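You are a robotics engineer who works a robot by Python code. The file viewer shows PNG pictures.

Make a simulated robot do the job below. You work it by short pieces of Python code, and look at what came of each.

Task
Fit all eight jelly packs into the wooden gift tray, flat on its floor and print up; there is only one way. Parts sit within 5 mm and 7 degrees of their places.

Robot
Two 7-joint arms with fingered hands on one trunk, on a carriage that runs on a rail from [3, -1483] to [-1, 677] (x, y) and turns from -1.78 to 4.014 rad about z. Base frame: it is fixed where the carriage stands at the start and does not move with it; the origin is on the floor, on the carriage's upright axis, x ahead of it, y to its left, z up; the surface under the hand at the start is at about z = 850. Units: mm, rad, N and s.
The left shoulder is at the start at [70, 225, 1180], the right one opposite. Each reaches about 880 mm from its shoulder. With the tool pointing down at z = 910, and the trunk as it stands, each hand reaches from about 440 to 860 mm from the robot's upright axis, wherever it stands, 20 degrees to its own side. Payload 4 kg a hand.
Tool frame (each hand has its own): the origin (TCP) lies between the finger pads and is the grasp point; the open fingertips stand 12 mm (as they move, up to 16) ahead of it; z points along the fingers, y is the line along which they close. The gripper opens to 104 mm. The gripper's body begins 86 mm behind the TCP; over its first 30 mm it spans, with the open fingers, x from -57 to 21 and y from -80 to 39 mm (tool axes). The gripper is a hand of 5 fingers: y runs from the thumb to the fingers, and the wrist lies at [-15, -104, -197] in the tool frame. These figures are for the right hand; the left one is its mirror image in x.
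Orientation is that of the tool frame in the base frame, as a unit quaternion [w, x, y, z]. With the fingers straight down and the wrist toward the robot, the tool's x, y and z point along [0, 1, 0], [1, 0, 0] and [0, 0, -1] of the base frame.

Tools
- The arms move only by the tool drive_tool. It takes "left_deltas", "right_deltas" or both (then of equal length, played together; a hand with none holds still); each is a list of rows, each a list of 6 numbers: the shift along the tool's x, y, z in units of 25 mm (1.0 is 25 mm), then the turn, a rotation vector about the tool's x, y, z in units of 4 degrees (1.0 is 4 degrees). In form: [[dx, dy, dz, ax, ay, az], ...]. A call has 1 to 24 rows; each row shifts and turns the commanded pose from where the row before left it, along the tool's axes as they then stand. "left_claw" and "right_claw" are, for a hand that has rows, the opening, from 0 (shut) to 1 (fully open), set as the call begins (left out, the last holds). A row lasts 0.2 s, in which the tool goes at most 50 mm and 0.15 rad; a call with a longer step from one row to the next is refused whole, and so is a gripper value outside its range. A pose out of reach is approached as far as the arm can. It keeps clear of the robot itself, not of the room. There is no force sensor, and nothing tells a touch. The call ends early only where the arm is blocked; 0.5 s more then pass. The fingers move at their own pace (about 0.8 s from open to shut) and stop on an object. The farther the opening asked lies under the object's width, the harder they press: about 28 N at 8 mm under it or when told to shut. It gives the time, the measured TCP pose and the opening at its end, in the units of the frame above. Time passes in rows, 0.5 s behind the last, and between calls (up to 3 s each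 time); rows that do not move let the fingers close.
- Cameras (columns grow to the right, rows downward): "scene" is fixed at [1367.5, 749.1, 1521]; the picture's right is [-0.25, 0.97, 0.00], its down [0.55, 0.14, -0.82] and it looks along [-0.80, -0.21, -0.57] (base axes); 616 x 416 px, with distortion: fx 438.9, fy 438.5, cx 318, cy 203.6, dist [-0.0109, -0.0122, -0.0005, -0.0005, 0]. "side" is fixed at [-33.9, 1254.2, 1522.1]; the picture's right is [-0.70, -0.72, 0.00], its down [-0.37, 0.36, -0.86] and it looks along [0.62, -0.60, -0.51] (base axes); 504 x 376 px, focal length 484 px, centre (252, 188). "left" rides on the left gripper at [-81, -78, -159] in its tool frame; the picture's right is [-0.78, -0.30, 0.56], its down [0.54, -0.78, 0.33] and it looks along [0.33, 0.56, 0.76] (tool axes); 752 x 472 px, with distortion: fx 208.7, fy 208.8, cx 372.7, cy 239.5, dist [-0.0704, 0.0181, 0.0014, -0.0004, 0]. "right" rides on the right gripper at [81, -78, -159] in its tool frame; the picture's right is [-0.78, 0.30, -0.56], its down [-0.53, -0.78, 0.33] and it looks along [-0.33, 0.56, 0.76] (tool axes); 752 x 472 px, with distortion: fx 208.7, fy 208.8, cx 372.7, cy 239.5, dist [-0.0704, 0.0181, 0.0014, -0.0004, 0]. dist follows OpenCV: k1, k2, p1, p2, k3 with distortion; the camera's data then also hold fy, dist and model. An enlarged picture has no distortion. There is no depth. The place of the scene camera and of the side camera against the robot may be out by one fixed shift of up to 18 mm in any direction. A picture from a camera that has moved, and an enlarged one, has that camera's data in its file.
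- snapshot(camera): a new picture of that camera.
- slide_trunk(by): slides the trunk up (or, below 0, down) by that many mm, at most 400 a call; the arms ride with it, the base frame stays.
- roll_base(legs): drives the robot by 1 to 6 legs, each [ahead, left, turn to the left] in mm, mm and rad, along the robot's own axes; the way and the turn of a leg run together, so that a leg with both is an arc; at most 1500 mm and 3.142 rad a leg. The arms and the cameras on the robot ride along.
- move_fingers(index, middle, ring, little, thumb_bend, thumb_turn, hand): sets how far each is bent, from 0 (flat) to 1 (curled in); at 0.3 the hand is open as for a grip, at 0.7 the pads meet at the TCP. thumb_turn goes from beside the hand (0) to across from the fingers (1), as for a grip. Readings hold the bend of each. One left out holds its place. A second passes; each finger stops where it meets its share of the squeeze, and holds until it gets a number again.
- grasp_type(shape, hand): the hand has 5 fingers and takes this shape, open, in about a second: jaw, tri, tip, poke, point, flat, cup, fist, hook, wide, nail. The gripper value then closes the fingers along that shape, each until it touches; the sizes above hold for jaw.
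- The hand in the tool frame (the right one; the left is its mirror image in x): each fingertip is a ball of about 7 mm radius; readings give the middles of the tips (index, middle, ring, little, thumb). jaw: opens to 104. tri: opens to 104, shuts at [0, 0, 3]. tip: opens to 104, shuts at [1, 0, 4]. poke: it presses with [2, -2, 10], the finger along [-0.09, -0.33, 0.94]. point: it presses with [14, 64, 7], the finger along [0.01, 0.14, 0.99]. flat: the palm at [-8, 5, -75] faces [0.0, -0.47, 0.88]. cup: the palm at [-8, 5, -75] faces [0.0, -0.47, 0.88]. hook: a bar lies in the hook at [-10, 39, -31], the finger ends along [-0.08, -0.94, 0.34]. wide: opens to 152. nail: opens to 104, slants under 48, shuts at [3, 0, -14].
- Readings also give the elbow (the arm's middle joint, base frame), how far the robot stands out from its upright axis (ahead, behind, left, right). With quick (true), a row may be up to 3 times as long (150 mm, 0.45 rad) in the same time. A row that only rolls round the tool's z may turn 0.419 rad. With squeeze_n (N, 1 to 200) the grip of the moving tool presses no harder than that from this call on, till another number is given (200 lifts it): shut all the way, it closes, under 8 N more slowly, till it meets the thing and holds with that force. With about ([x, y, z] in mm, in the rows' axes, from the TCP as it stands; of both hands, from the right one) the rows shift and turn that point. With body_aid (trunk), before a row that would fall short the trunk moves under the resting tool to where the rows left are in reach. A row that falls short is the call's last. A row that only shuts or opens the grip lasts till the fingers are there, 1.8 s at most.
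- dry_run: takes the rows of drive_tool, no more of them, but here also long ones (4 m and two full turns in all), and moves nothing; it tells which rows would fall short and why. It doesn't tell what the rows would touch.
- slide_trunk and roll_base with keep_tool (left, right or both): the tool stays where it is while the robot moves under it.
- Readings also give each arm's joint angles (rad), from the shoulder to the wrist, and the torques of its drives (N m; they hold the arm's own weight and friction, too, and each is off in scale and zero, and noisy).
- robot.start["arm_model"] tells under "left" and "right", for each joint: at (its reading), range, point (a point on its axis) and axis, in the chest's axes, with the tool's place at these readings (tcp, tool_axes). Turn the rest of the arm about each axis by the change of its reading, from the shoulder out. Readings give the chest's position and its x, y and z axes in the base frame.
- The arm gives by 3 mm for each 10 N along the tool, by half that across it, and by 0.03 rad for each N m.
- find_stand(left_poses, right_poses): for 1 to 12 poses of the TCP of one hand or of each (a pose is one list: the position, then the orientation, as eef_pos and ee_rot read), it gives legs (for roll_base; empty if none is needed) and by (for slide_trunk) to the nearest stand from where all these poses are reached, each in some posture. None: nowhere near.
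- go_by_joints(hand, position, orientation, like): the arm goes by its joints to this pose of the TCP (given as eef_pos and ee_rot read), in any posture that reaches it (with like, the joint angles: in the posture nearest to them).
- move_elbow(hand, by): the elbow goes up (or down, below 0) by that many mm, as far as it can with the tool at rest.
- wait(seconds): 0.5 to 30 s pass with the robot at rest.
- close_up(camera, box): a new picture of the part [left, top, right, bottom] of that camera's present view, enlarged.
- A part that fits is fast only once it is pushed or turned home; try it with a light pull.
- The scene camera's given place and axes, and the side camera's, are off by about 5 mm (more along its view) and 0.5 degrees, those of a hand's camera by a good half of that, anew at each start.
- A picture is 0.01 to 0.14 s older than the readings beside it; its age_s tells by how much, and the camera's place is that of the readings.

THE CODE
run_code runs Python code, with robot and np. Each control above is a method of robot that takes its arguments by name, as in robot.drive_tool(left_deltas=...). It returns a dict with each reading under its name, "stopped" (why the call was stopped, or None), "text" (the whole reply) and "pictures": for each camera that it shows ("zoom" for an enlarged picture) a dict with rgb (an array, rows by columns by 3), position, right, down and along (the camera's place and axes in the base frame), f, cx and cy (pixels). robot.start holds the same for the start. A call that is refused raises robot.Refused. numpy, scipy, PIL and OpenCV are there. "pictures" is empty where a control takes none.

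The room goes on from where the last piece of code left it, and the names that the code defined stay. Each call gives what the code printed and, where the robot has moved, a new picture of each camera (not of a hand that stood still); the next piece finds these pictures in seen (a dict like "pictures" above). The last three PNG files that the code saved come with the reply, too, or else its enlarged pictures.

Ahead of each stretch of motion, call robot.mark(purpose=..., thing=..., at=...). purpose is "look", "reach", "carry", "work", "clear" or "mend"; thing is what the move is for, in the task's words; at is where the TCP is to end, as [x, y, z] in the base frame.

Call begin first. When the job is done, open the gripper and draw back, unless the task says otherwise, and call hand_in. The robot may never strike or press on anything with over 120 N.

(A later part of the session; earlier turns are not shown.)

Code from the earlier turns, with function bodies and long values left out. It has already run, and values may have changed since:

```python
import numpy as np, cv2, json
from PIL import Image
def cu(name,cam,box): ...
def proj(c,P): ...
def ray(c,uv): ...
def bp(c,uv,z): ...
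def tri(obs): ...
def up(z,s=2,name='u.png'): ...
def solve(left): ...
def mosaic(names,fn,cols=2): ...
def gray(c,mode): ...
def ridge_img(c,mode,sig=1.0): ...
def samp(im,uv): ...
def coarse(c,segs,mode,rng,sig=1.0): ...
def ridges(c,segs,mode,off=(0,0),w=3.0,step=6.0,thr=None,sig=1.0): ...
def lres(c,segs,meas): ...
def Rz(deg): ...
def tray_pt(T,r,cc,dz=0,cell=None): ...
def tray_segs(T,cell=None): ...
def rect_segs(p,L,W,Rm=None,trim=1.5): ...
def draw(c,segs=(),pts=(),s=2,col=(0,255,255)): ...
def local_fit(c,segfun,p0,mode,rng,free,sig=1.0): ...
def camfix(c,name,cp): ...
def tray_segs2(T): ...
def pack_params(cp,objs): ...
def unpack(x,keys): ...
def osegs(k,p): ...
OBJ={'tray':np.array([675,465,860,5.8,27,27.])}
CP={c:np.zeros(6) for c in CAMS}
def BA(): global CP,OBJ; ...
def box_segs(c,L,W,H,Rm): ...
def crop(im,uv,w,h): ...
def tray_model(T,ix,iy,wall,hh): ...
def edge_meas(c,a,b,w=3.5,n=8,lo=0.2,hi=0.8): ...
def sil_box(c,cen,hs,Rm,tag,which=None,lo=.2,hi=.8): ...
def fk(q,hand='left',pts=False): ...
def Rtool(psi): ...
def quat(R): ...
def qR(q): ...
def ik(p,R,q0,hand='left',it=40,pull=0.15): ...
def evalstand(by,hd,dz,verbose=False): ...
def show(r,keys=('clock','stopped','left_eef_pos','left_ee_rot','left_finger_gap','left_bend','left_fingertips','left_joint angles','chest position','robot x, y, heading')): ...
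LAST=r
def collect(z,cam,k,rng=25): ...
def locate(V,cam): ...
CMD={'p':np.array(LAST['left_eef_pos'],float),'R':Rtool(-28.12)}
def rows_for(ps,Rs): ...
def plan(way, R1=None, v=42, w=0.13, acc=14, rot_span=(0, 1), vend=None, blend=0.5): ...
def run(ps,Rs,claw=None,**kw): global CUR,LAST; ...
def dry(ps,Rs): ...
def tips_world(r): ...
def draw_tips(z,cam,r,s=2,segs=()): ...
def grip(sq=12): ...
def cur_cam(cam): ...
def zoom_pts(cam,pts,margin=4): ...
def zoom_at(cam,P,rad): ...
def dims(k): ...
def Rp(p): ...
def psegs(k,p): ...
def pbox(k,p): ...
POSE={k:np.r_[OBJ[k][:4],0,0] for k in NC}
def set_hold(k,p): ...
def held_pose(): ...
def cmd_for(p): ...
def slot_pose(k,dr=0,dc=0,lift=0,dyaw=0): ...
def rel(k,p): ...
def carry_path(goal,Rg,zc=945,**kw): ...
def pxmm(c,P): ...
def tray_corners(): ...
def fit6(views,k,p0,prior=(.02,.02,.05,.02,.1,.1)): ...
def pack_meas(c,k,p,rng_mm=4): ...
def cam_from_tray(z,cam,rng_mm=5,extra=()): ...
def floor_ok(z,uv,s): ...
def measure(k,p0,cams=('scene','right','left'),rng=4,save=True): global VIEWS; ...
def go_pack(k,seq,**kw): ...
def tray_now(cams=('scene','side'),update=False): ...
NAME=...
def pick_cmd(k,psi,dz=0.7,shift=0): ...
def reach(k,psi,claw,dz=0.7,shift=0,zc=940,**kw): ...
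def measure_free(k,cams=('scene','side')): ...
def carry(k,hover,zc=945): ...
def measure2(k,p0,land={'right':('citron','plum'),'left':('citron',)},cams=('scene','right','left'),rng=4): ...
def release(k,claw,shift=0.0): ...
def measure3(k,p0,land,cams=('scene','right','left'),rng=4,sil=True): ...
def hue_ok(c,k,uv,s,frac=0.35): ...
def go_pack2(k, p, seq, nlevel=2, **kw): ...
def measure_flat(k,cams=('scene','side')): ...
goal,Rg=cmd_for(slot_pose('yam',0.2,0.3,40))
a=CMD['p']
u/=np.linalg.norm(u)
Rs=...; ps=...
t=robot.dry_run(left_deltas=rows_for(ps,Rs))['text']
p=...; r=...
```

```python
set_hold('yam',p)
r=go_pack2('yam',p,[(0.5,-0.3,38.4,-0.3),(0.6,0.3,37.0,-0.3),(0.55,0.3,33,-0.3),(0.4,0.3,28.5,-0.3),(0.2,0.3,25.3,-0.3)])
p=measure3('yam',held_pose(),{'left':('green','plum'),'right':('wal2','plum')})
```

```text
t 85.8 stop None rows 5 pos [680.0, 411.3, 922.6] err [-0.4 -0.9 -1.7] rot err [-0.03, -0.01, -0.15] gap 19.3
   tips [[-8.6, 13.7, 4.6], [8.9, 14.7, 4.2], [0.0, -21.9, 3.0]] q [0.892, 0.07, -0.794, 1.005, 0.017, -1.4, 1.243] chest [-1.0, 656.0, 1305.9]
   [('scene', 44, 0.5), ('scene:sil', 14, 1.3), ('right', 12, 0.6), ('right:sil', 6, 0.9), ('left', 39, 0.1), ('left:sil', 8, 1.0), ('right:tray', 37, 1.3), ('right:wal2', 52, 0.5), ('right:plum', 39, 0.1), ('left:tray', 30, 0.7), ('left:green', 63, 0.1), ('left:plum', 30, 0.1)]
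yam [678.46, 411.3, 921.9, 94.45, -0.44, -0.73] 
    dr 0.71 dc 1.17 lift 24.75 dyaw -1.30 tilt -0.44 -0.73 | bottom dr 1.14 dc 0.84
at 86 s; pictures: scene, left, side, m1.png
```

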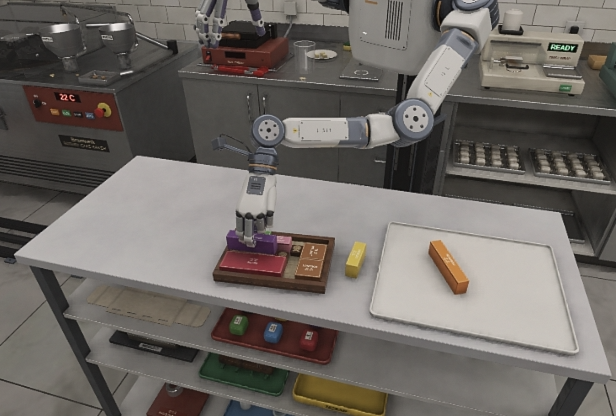

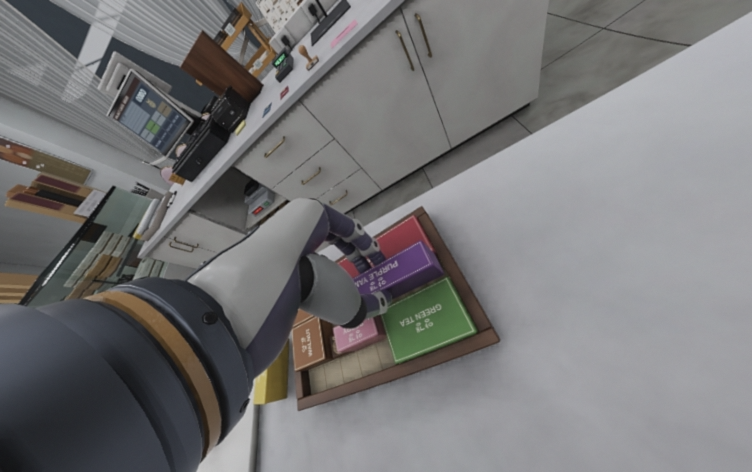

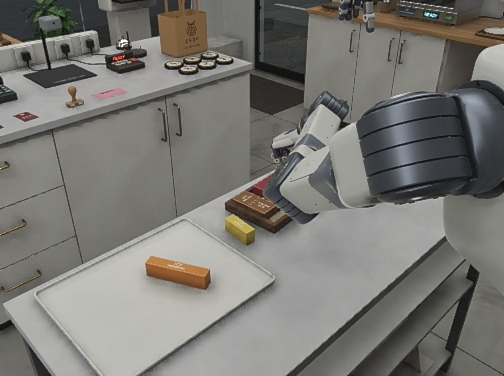

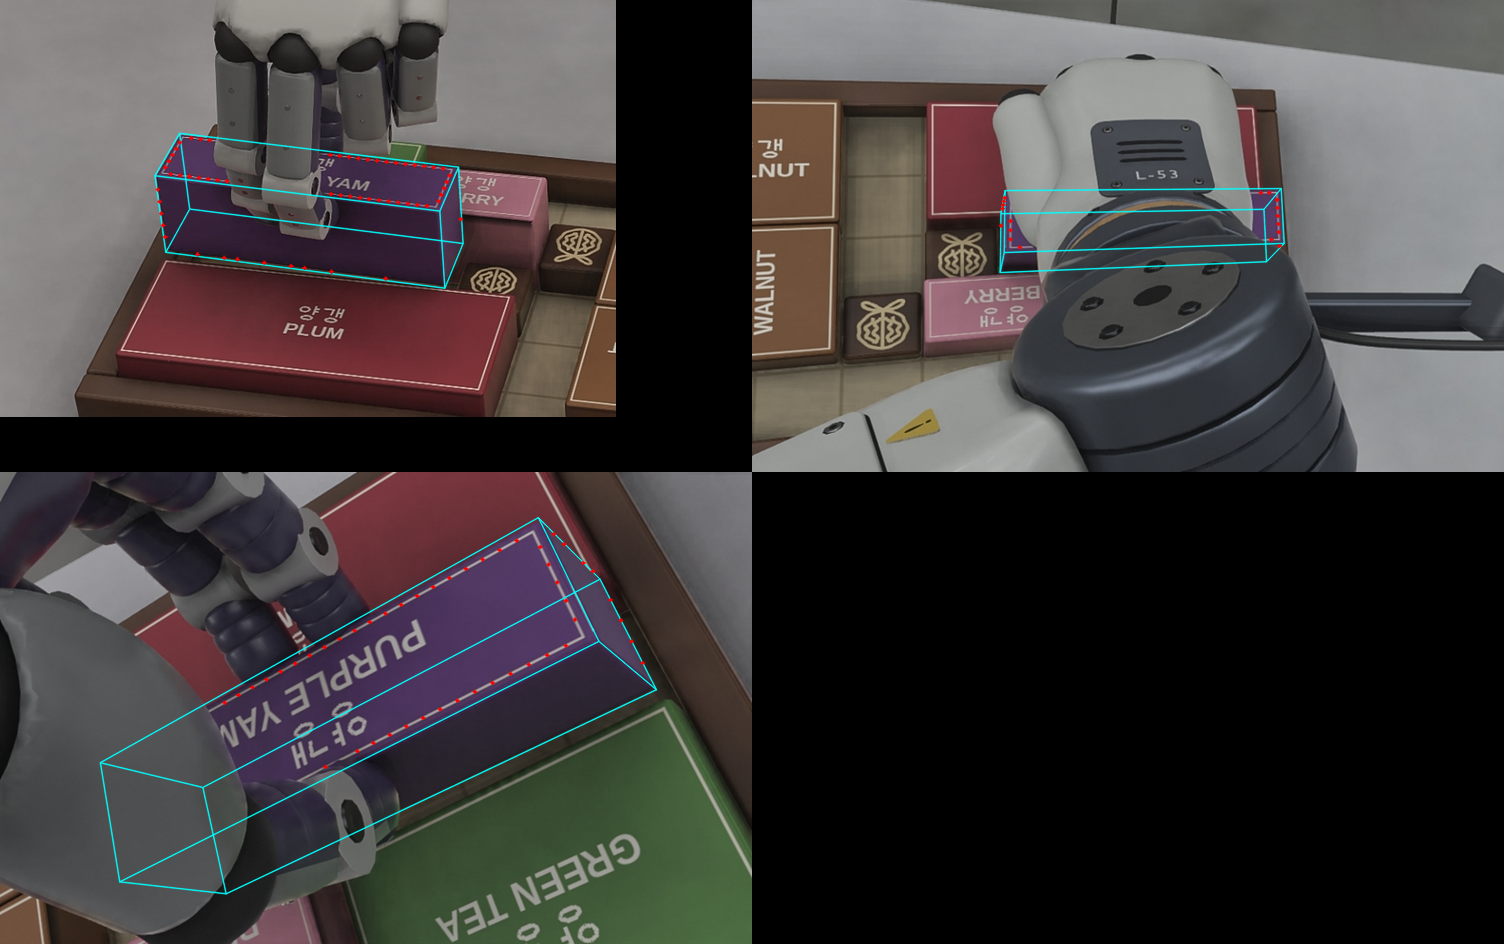

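```python
def go_bot(k,p,seq,keep=1.0,**kw):
    ps=[];Rs=[]
    for s in seq:
        q=slot_pose(k,*s); q[4:]=p[4:]*keep
        q[:2]+=(Rp(q)@[0,0,dims(k)[2]])[:2]
        a,b=cmd_for(q); ps.append(a);Rs.append(b)
    return run(ps,Rs,**kw)
set_hold('yam',p)
r=go_bot('yam',p,[(0.6,0.6,24.9,-0.8),(0.25,0.4,24.7,-0.4)])
LAND={'left':('green','plum'),'right':('wal2','plum')}
p=measure3('yam',held_pose(),LAND)
```

```text
t 86.7 stop None rows 2 pos [679.9, 411.3, 922.5] err [ 0.4 -0.4 -1.7] rot err [0.13, 0.01, -0.09] gap 19.3
   tips [[-8.6, 13.7, 4.6], [8.9, 14.7, 4.2], [0.0, -21.9, 3.0]] q [0.892, 0.063, -0.794, 0.998, 0.009, -1.41, 1.26] chest [-1.1, 655.9, 1305.9]
   [('scene', 44, 0.4), ('scene:sil', 14, 1.3), ('right', 14, 0.7), ('right:sil', 4, 1.4), ('left', 40, 0.1), ('left:sil', 8, 1.0), ('right:tray', 37, 1.2), ('right:wal2', 52, 0.5), ('right:plum', 40, 0.3), ('left:tray', 30, 0.7), ('left:green', 61, 0.1), ('left:plum', 31, 0.1)]
yam [677.04, 410.31, 921.69, 95.43, -0.38, -0.76] 
    dr -0.80 dc 0.33 lift 24.54 dyaw -0.32 tilt -0.38 -0.76 | bottom dr -0.35 dc 0.04
at 87 s; pictures: scene, side, m1.png
```

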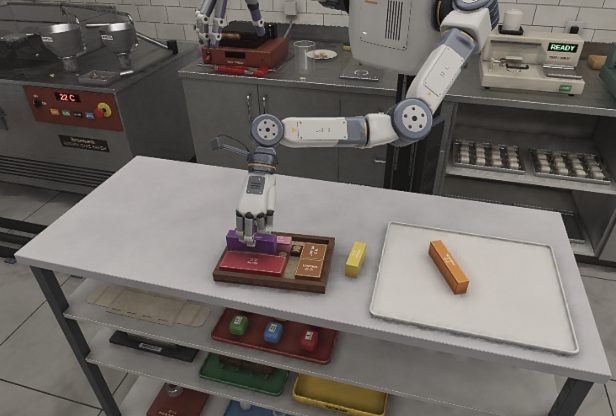

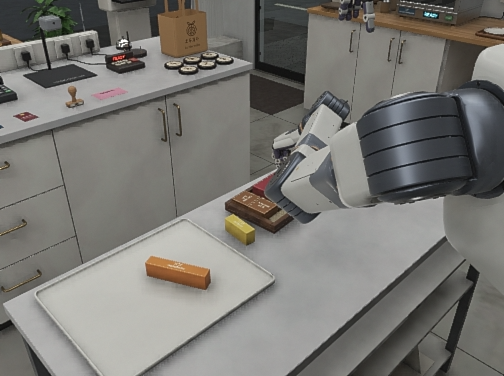

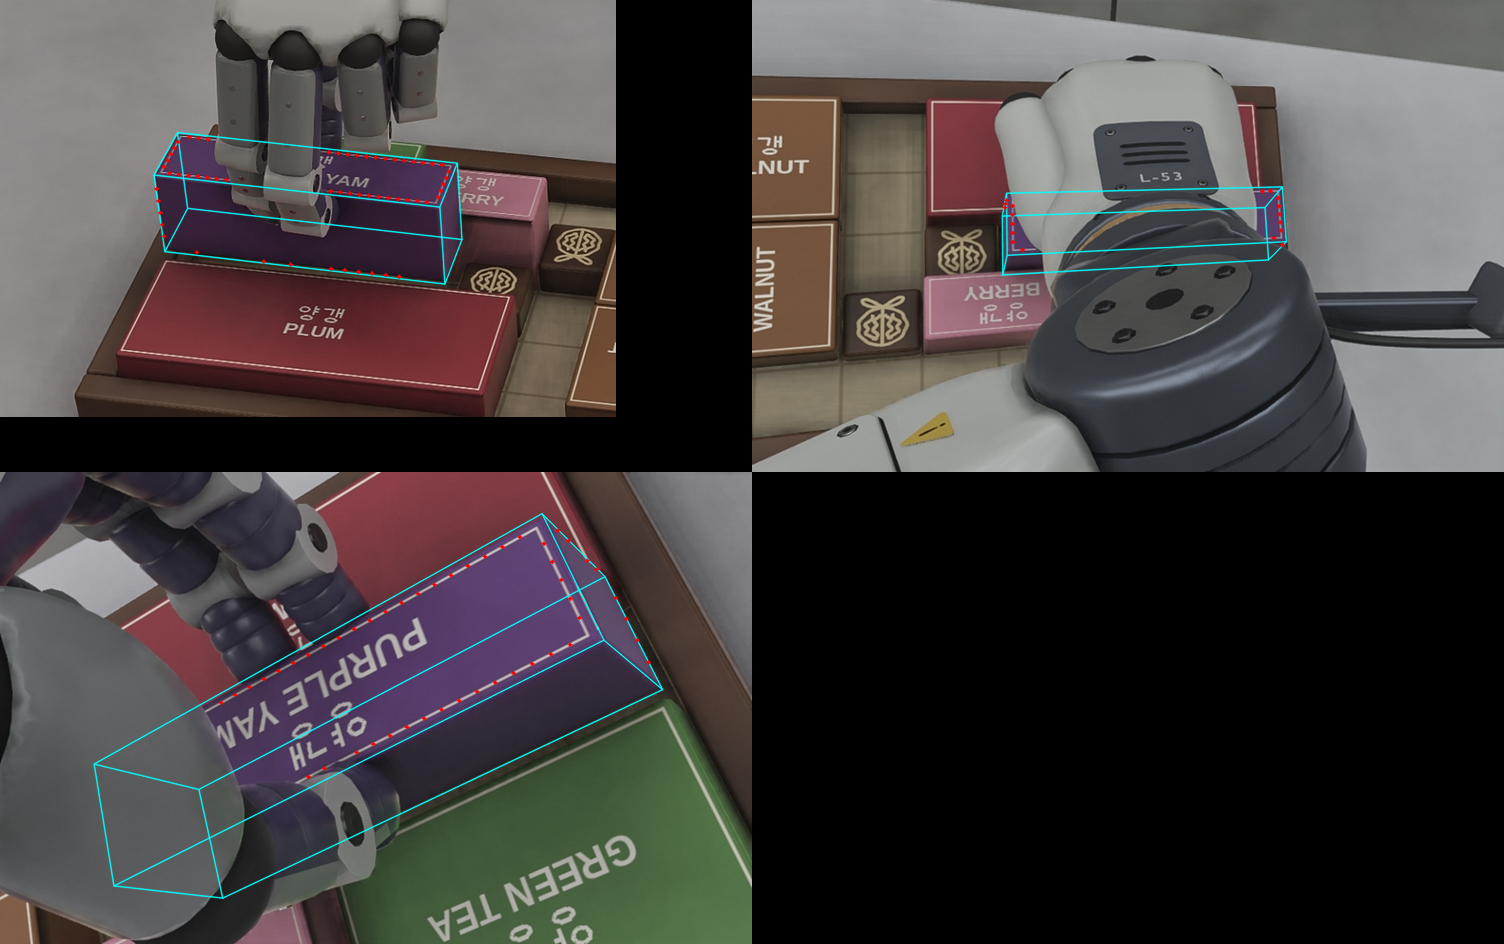

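```python
set_hold('yam',p)
r=go_bot('yam',p,[(-0.3,0.1,23.0,-0.3),(-0.25,0.15,20.5,-0.3),(-0.2,0.2,17.3,-0.3),(-0.15,0.2,14.6,-0.3)])
p=measure3('yam',held_pose(),LAND)
```

```text
t 87.8 stop None rows 4 pos [680.0, 410.9, 912.8] err [ 0.3 -1.  -1.5] rot err [0.13, 0.01, -0.11] gap 18.8
   tips [[-8.6, 13.7, 4.6], [8.9, 14.7, 4.2], [0.0, -21.9, 3.0]] q [0.887, 0.058, -0.796, 0.972, 0.002, -1.384, 1.265] chest [-1.1, 655.9, 1305.9]
   [('scene', 44, 0.3), ('scene:sil', 4, 0.6), ('right', 14, 0.2), ('right:sil', 8, 0.5), ('left', 39, 0.1), ('left:sil', 7, 0.5), ('right:tray', 40, 1.4), ('right:wal2', 52, 0.4), ('right:plum', 40, 0.2), ('left:tray', 31, 0.6), ('left:green', 58, 0.2), ('left:plum', 32, 0.3)]
yam [677.8, 410.37, 911.67, 95.01, -1.06, -0.56] 
    dr -0.04 dc 0.31 lift 14.52 dyaw -0.74 tilt -1.06 -0.56 | bottom dr 0.25 dc -0.39
at 88 s; pictures: scene, left, side, m1.png
```

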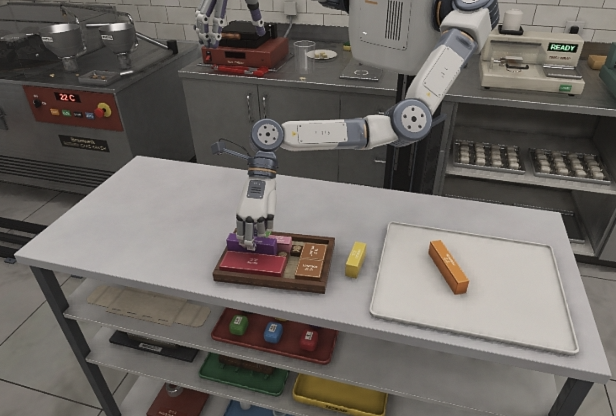

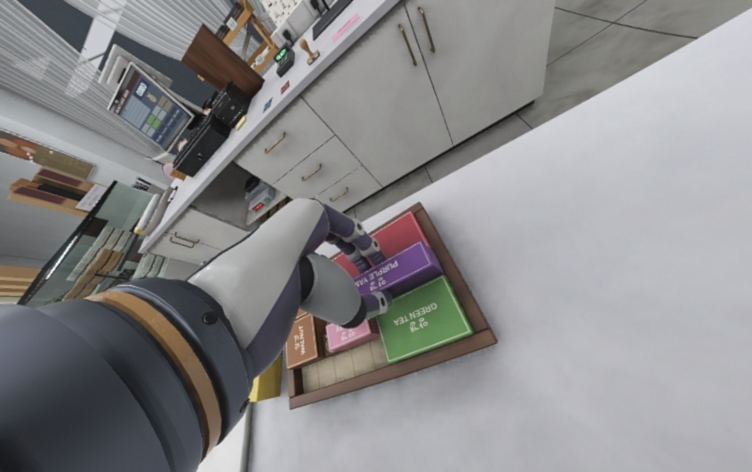

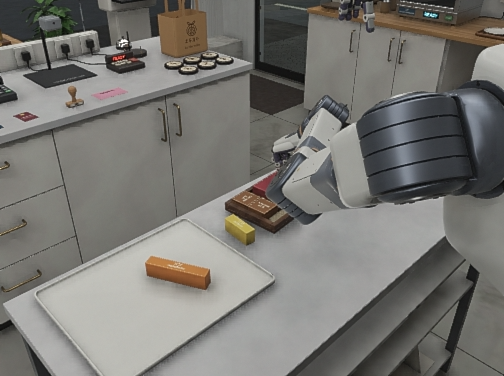

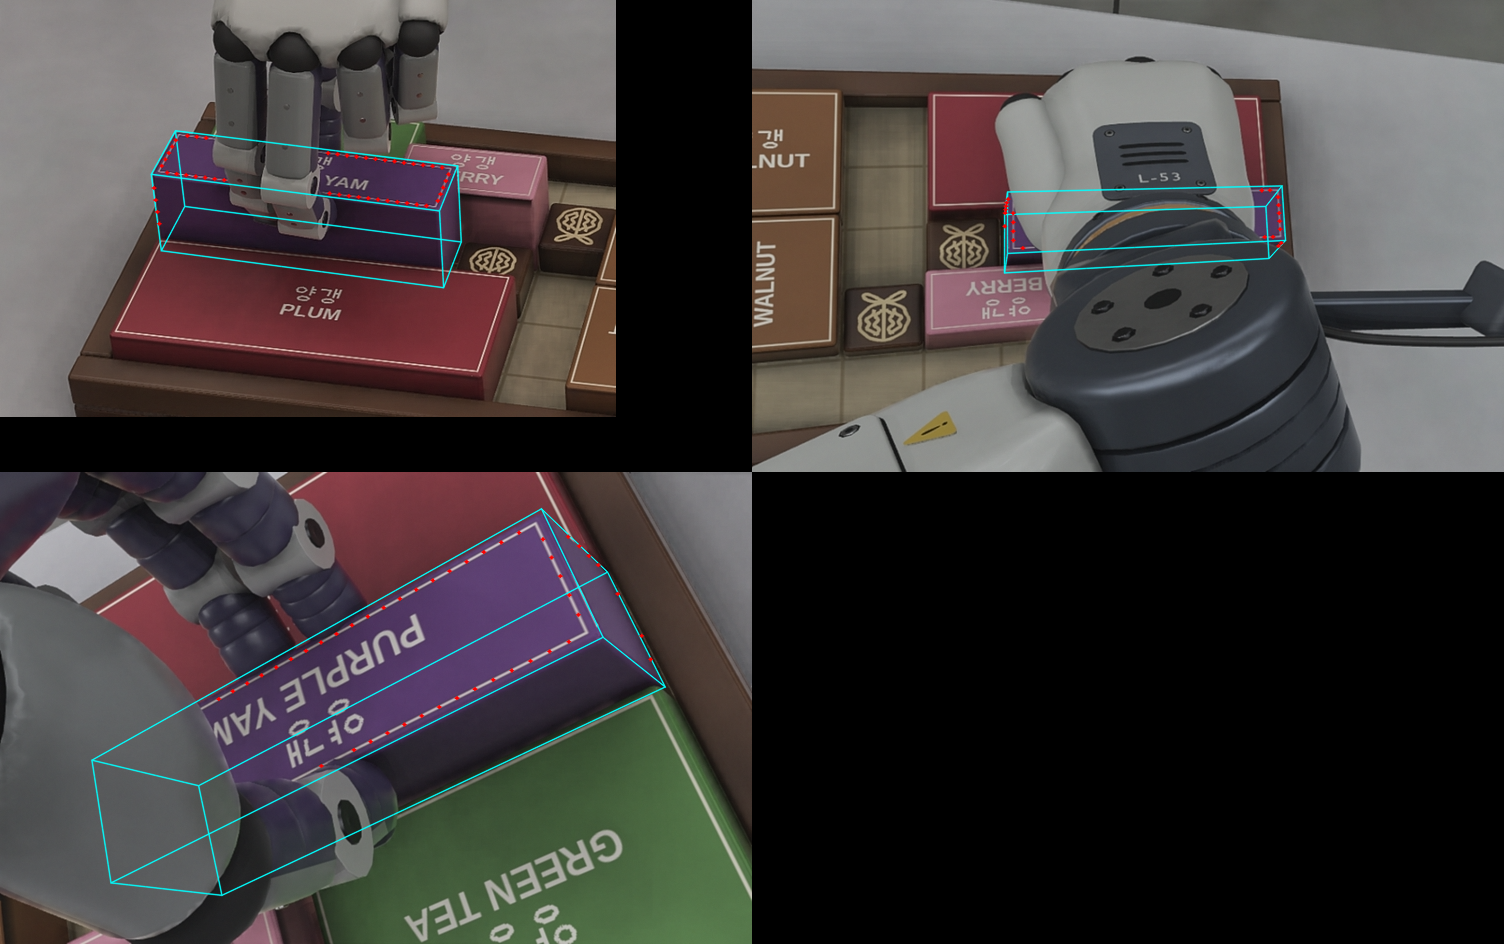

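```python
set_hold('yam',p)
r=go_bot('yam',p,[(0.1,0.25,14.0,-0.55),(0.1,0.4,12.0,-0.45),(0.1,0.4,9,-0.4),(0.1,0.35,5.5,-0.35),(0.1,0.3,2.5,-0.3),(0.1,0.3,1.0,-0.3)],keep=0.5)
p=measure3('yam',held_pose(),LAND)
```

```text
t 89.2 stop None rows 6 pos [679.5, 411.8, 900.7] err [-0.2 -0.4 -0.1] rot err [-0.04, 0.33, 0.02] gap 18.8
   tips [[-8.6, 13.7, 4.6], [8.9, 14.7, 4.2], [0.0, -21.9, 3.0]] q [0.887, 0.04, -0.796, 0.923, -0.003, -1.36, 1.274] chest [-1.0, 656.0, 1305.9]
   [('scene', 43, 0.4), ('scene:sil', 2, 0.2), ('right', 15, 0.5), ('right:sil', 6, 0.3), ('left', 40, 0.1), ('left:sil', 5, 0.7), ('right:tray', 42, 1.9), ('right:wal2', 52, 0.4), ('right:plum', 47, 0.3), ('left:tray', 29, 0.6), ('left:green', 55, 0.2), ('left:plum', 33, 0.3)]
yam [677.25, 410.26, 898.85, 96.37, -0.71, -0.25] 
    dr -0.60 dc 0.26 lift 1.70 dyaw 0.62 tilt -0.71 -0.25 | bottom dr -0.48 dc -0.20
at 89 s; pictures: scene, left, side, m1.png
```

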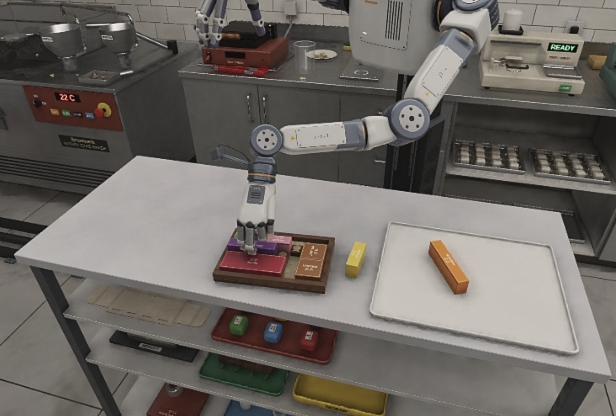

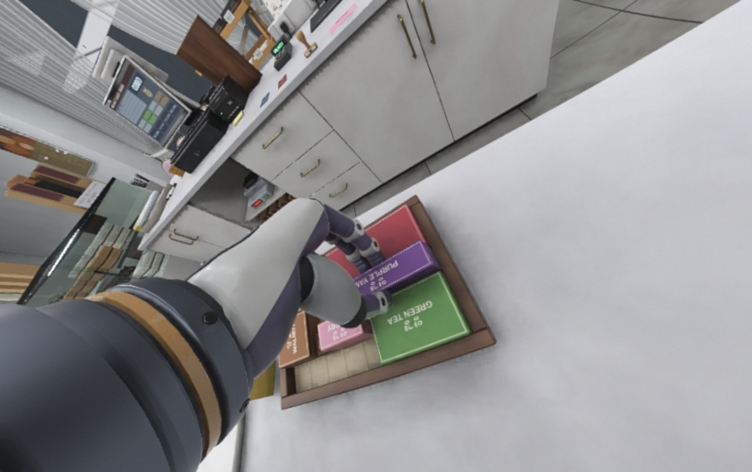

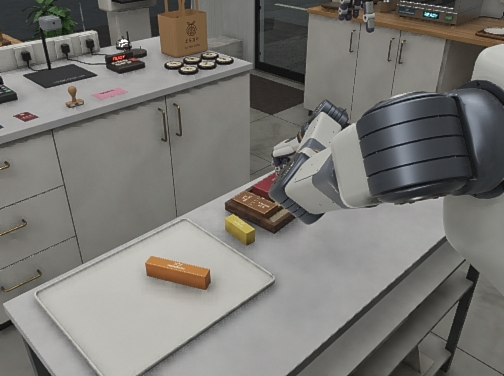

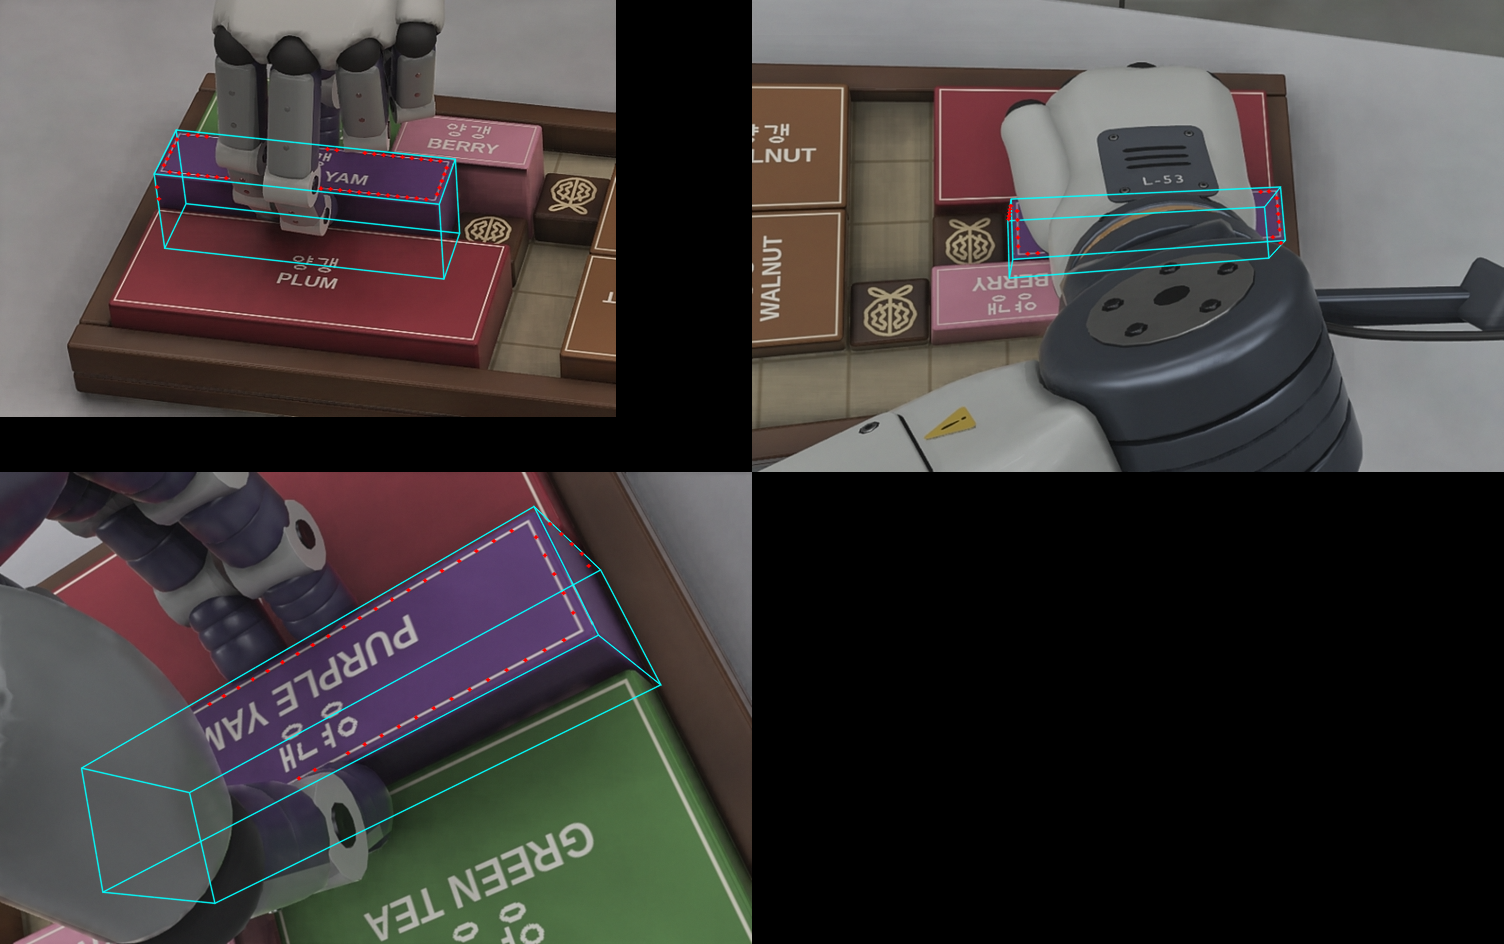

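```python
set_hold('yam',p)
r=go_bot('yam',p,[(0.5,-0.1,1.0,0.1)])
r=release('yam',0.33,0.3)
p=measure3('yam',slot_pose('yam'),LAND); POSE['yam']=p
POSE['berry']=measure_flat('berry',('scene',))
```

```text
t 89.8 stop None rows 1 pos [680.4, 412.2, 898.5] err [-0.2 -0.2 -1.6] rot err [-0.12, 0.4, -0.03] gap 18.8
   tips [[-8.6, 13.7, 4.6], [8.9, 14.7, 4.2], [0.0, -21.9, 3.0]] q [0.885, 0.042, -0.796, 0.918, 0.0, -1.349, 1.265] chest [-1.0, 656.0, 1305.9]
t 91.1 stop None rows 1 pos [680.6, 412.2, 898.9] err [-0.3 -0.2 -1.2] rot err [-0.03, 0.33, -0.03] gap 34.4
   tips [[-9.6, 24.0, 3.9], [9.0, 24.2, 4.1], [0.0, -24.8, 3.2]] q [0.885, 0.044, -0.796, 0.92, 0.0, -1.351, 1.265] chest [-1.3, 656.0, 1305.9]
   [('scene', 38, 0.2), ('scene:sil', 1, 0.2), ('right', 14, 0.3), ('right:sil', 7, 1.6), ('left', 44, 0.2), ('left:sil', 5, 0.6), ('right:tray', 39, 1.4), ('right:wal2', 52, 0.5), ('right:plum', 48, 0.5), ('left:tray', 29, 0.7), ('left:green', 54, 0.2), ('left:plum', 32, 0.4)]
yam [678.48, 410.41, 896.97, 95.75, 0.03, -0.04] 
    dr 0.64 dc 0.28 lift -0.18 dyaw -0.00 tilt 0.03 -0.04 | bottom dr 0.67 dc 0.30
berry [30] dr -0.25 dc 0.37 lift -0.19 dyaw 0.24 tilt -0.09 0.05 | bottom dr -0.29 dc 0.32
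at 91 s; pictures: scene, left, side, m1.png
```

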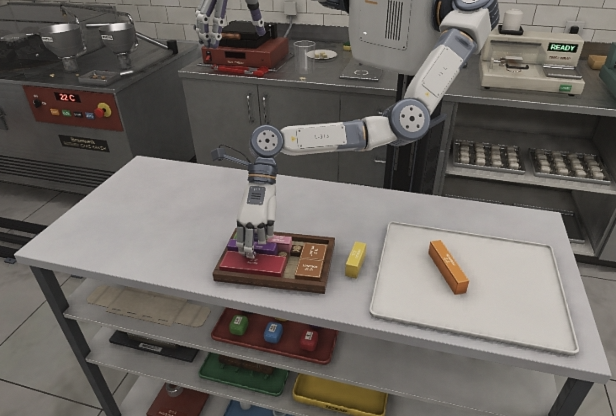

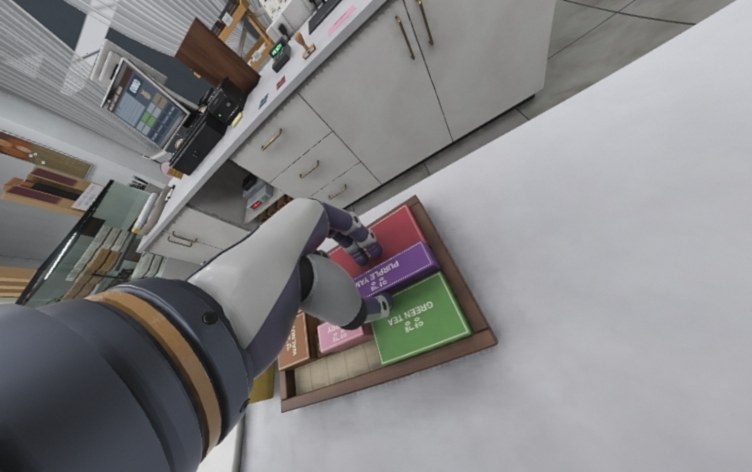

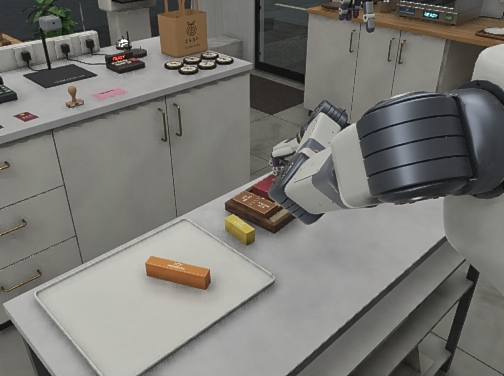

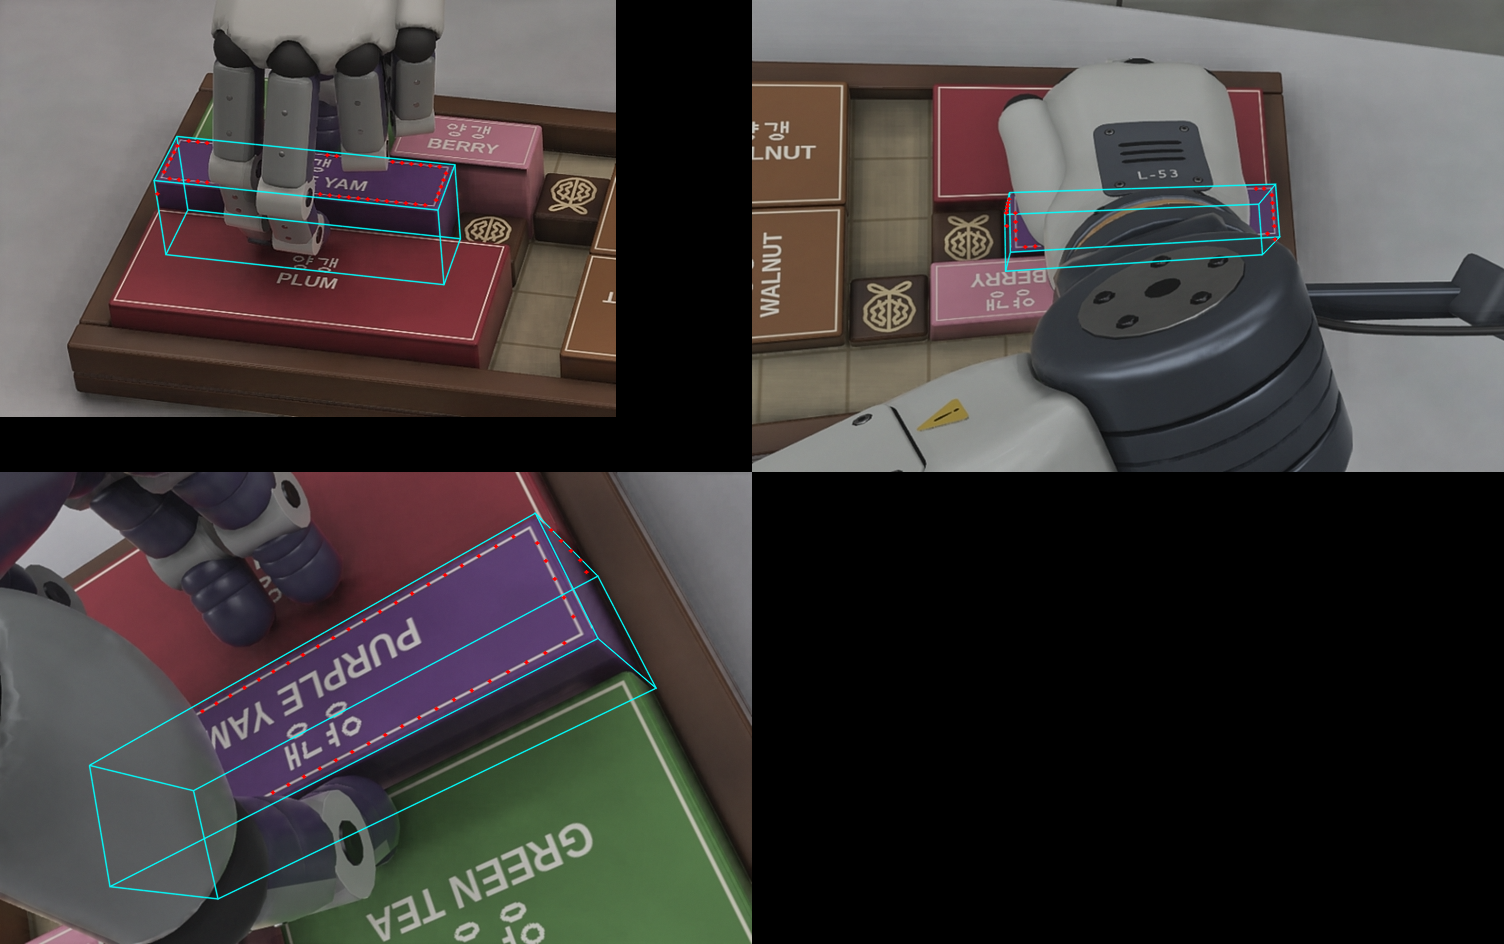

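```python
tw=tips_world(LAST); T=OBJ['tray']
print('tips in tray coords rel yam centre',[(Rz(T[3]).T@(t-POSE['yam'][:3])).round(1).tolist() for t in tw[[0,1,4]]])
zl=zoom_at('left',tw[[0,1,4]].mean(0),38); zs_=zoom_at('scene',tw[[0,1]].mean(0),40)
Image.fromarray(draw_tips(zl,'left',LAST,segs=pbox('yam',POSE['yam']))).save('m1.png')
Image.fromarray(draw_tips(zs_,'scene',LAST,segs=pbox('yam',POSE['yam']))).save('m2.png')
```

```text
tips in tray coords rel yam centre [[26.6, -7.4, -1.5], [26.2, 11.2, -2.2], [-22.5, 0.7, -1.5]]
at 91 s; pictures: m1.png, m2.png
```

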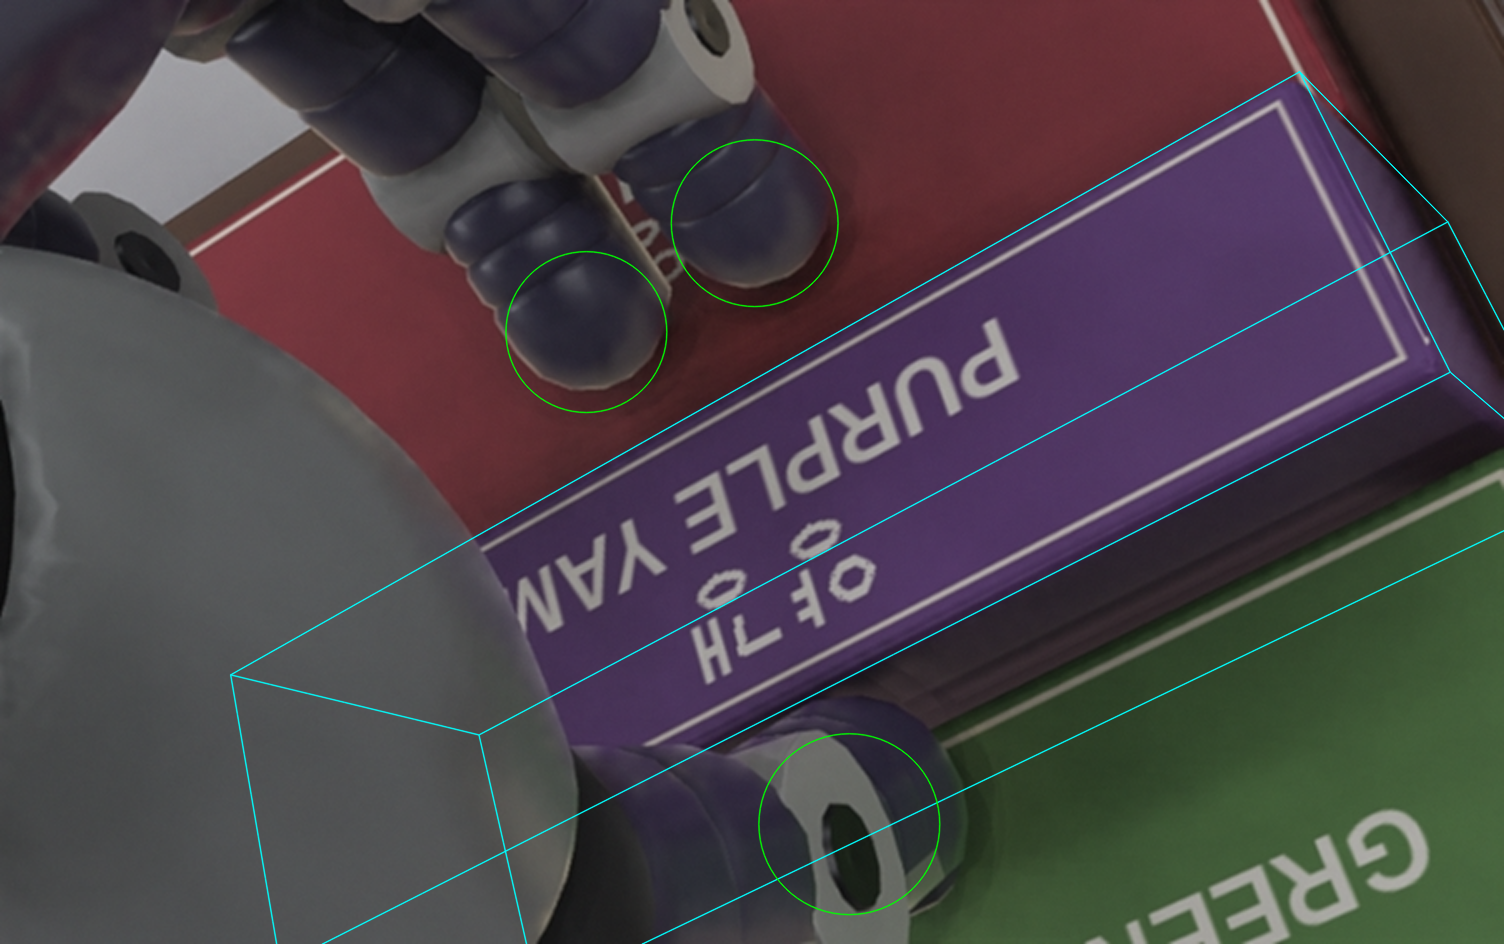

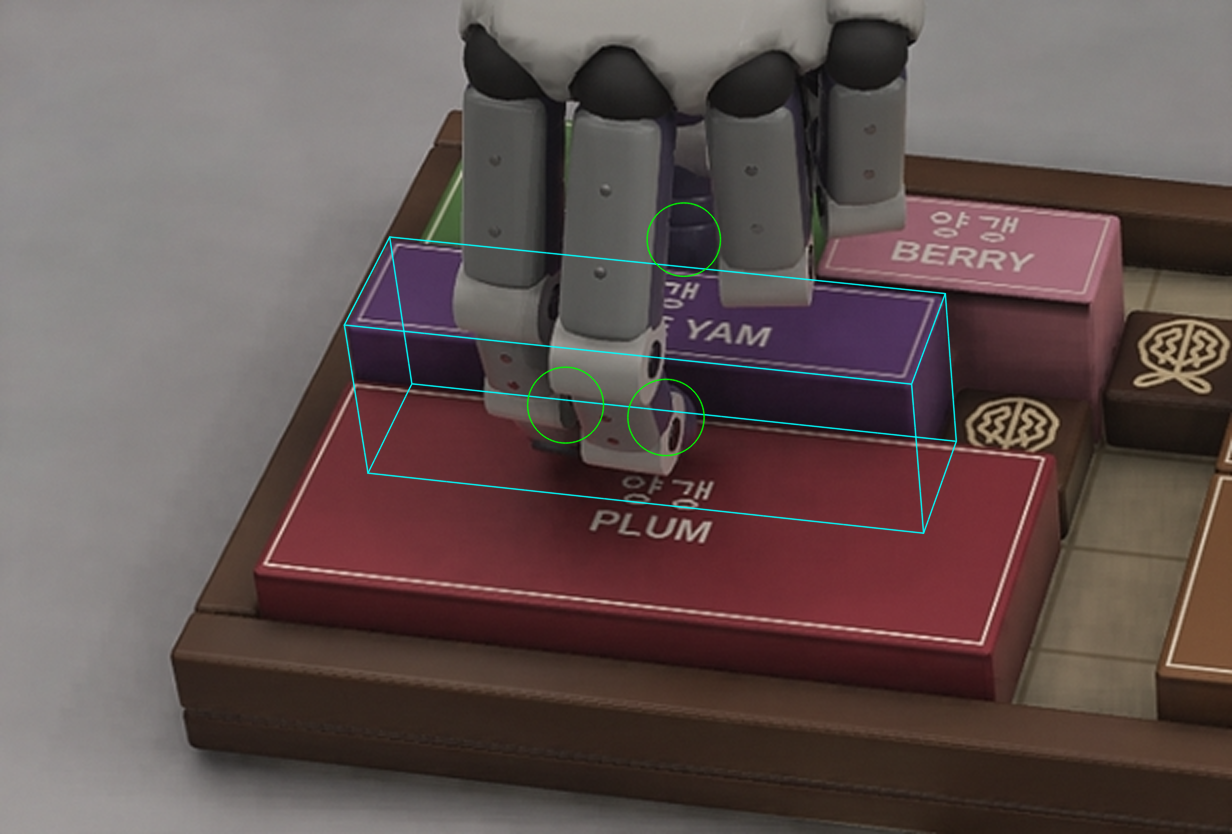

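```python
r=reach('pumpkin',POSE['pumpkin'][3]-90,0.42,dz=0.3,shift=5.5,zc=945)
if r is not None and r['stopped'] is None and np.linalg.norm(np.array(r['left_eef_pos'])-CMD['p'])<3:
    r=grip(16)
    p=measure3('pumpkin',POSE['pumpkin'],{},cams=('scene','left'))
    print(p-POSE['pumpkin'])
    print('tips along pack',[(Rz(p[3]).T@(t-p[:3])).round(1).tolist() for t in tips_world(LAST)[[0,1,4]]])
    for k in ('green','plum','wal1','wal2','berry','yam'): POSE[k]=measure_flat(k)
```

```text
t 94.8 stop None rows 16 pos [616.1, 833.0, 888.2] err [-0.6 -1.5 -1.1] rot err [0.11, 0.03, -0.02] gap 41.9
   tips [[-9.0, 27.6, 4.5], [9.4, 29.1, 3.8], [-0.1, -29.6, 3.2]] q [0.126, 1.358, -0.592, 1.627, 1.758, -0.576, -0.717] chest [-2.0, 656.7, 1306.5]
t 96.5 stop None rows 1 pos [616.3, 832.9, 888.1] err [-0.4 -1.6 -1.2] rot err [0.11, 0.03, -0.02] gap 22.0
   tips [[-7.6, 17.5, 4.0], [7.4, 18.6, 3.0], [0.1, -18.0, 2.3]] q [0.126, 1.358, -0.592, 1.627, 1.758, -0.574, -0.717] chest [-1.9, 656.6, 1306.5]
   [('scene', 43, 0.3), ('scene:sil', 26, 0.4), ('left', 53, 0.0), ('left:sil', 22, 0.2), ('left:tray', 0, None)]
pumpkin [612.33, 830.49, 889.49, 26.86, 0.83, 0.54] 
    dr 31.11 dc 330.06 lift -7.66 dyaw -68.90 tilt 0.83 0.54 | bottom dr 30.82 dc 330.61
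[ 1.7 -1.6  0.5 -0.2  0.8  0.5]
tips along pack [[-2.8, -17.2, -5.4], [12.2, -18.2, -4.4], [4.6, 18.4, -3.7]]
green [34, 0] dr -0.33 dc -0.36 lift -0.12 dyaw -0.02 tilt 0.04 -0.03 | bottom dr -0.32 dc -0.34
plum [98, 0] dr 0.59 dc -0.08 lift 0.34 dyaw 0.01 tilt 0.02 0.00 | bottom dr 0.59 dc -0.07
wal1 [52, 0] dr 0.39 dc 0.12 lift -0.72 dyaw -0.01 tilt -0.07 0.03 | bottom dr 0.37 dc 0.09
wal2 [52, 0] dr 0.58 dc 0.40 lift 0.41 dyaw 0.23 tilt -0.02 -0.09 | bottom dr 0.62 dc 0.39
berry [36, 0] dr -0.18 dc 0.38 lift -0.12 dyaw 0.22 tilt -0.08 0.06 | bottom dr -0.22 dc 0.34
yam [66, 0] dr 1.05 dc 0.53 lift 0.21 dyaw -0.00 tilt 0.04 -0.13 | bottom dr 1.13 dc 0.55
at 97 s; pictures: scene, left, side, m1.png
```

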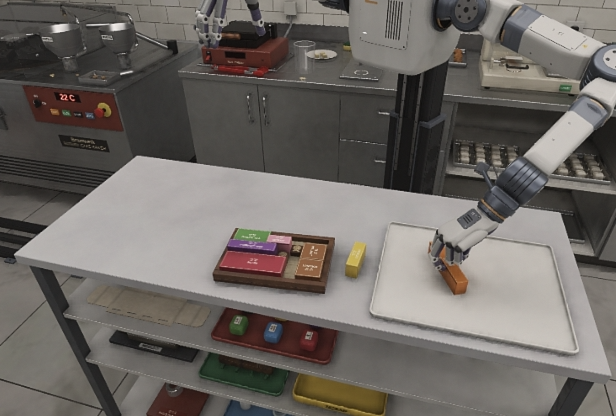

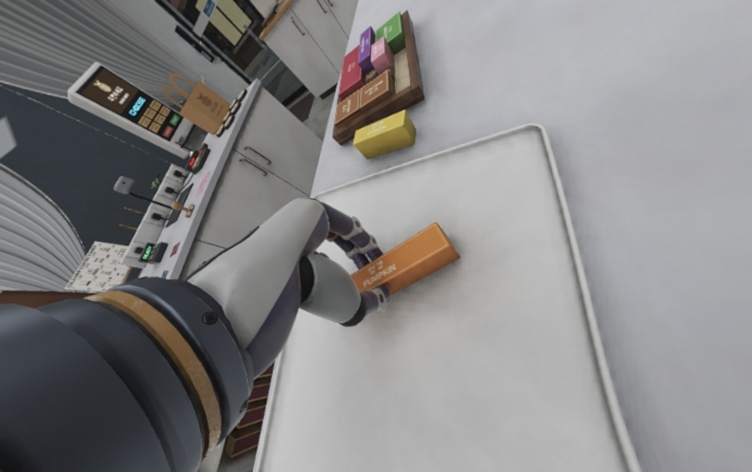

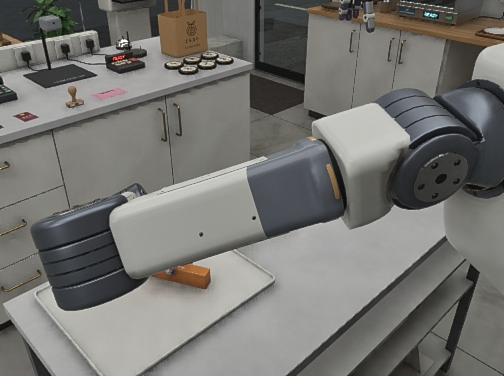

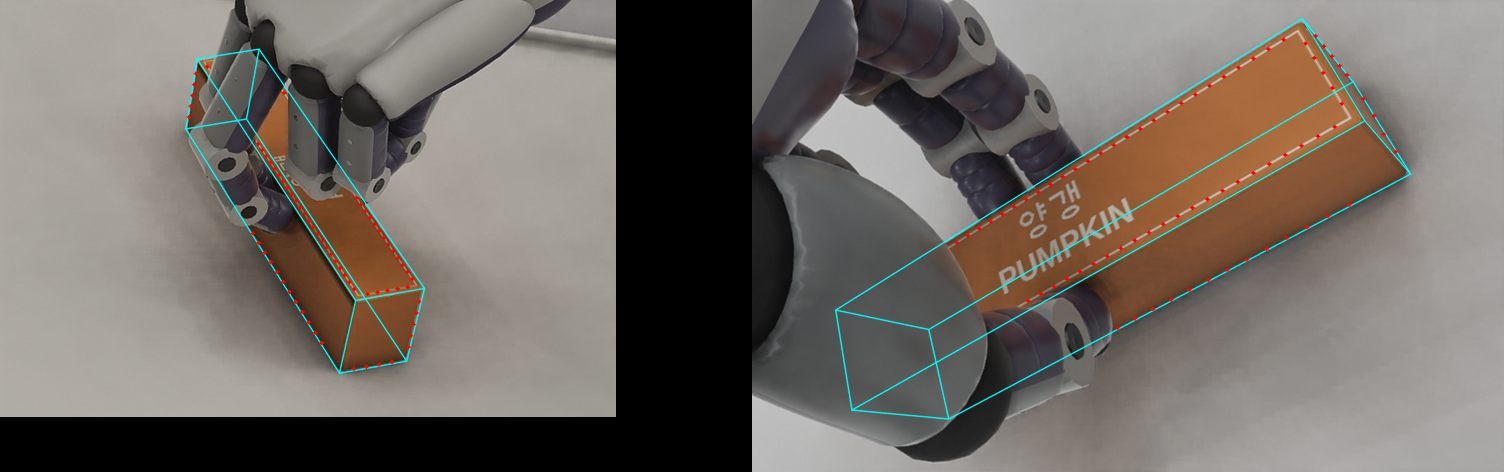

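```python
def measure_flat(k,cams=('scene','side'),fixz=True):
    p0=POSE[k].copy(); views=[]
    if fixz: p0[2]=slot_pose(k)[2]-0.16; p0[4:]=0
    for cam in cams:
        z=zoom_pts(cam,np.array([a for s in pbox(k,p0) for a in s])); c=camfix(z,cam,CP); views.append([c,None])
    q=p0
    for it in range(3):
        for v in views: v[1]=[a for a in pack_meas(v[0],k,q,2 if it==0 else 0) if hue_ok(v[0],k,a[1],pxmm(v[0],q[:3]))]
        q=fit6(views,k,q,prior=(.05,.05,50,.05,50,50) if fixz else (.05,.05,.3,.05,.3,.3))
    print(k,[len(v[1]) for v in views],rel(k,q)); return q
for k in ('green','plum','wal1','wal2','berry','yam'): POSE[k]=measure_flat(k,('scene',))
p[2]=POSE['pumpkin'][2]; p[4:]=0; p[:2]-=[0.5,0]
set_hold('pumpkin',p)
r=carry('pumpkin',(-3.5,1.5,32),zc=965)
LAND={'left':('green','yam'),'right':('wal2','plum')}
if r is not None: p=measure3('pumpkin',held_pose(),LAND)
```

```text
green [34] dr -0.36 dc -0.36 lift -0.16 dyaw 0.00 tilt 0.00 -0.00 | bottom dr -0.36 dc -0.36
plum [98] dr 0.47 dc -0.13 lift 0.23 dyaw 0.03 tilt -0.00 0.00 | bottom dr 0.47 dc -0.13
wal1 [52] dr 1.03 dc 0.23 lift -0.16 dyaw -0.04 tilt -0.00 -0.00 | bottom dr 1.03 dc 0.23
wal2 [52] dr -0.02 dc 0.28 lift -0.16 dyaw 0.21 tilt -0.00 -0.00 | bottom dr -0.02 dc 0.28
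berry [36] dr -0.22 dc 0.37 lift -0.16 dyaw 0.16 tilt -0.00 0.00 | bottom dr -0.22 dc 0.37
yam [66] dr 0.63 dc 0.38 lift -0.16 dyaw 0.03 tilt -0.00 -0.00 | bottom dr 0.63 dc 0.38
t 100.4 stop None rows 16 pos [608.7, 505.8, 928.9] err [-0.2 -0.3 -0.6] rot err [-0.09, 0.24, 0.14] gap 21.7
   tips [[-7.6, 17.5, 4.0], [7.4, 18.6, 3.0], [0.1, -18.0, 2.3]] q [0.682, 0.339, -0.819, 1.58, 0.084, -1.669, 1.286] chest [-1.8, 655.7, 1307.4]
   [('scene', 36, 0.5), ('scene:sil', 35, 0.3), ('right', 32, 0.4), ('right:sil', 20, 0.9), ('left', 53, 0.2), ('left:sil', 22, 0.2), ('right:tray', 15, 3.2), ('right:wal2', 48, 0.4), ('right:plum', 82, 0.9), ('left:tray', 9, 2.0), ('left:green', 66, 0.2), ('left:yam', 66, 0.3)]
pumpkin [610.91, 498.92, 928.94, 95.34, 1.7, 1.98] 
    dr -3.53 dc 0.30 lift 31.79 dyaw -0.41 tilt 1.70 1.98 | bottom dr -4.67 dc 1.49
at 100 s; pictures: scene, left, side, m1.png
```

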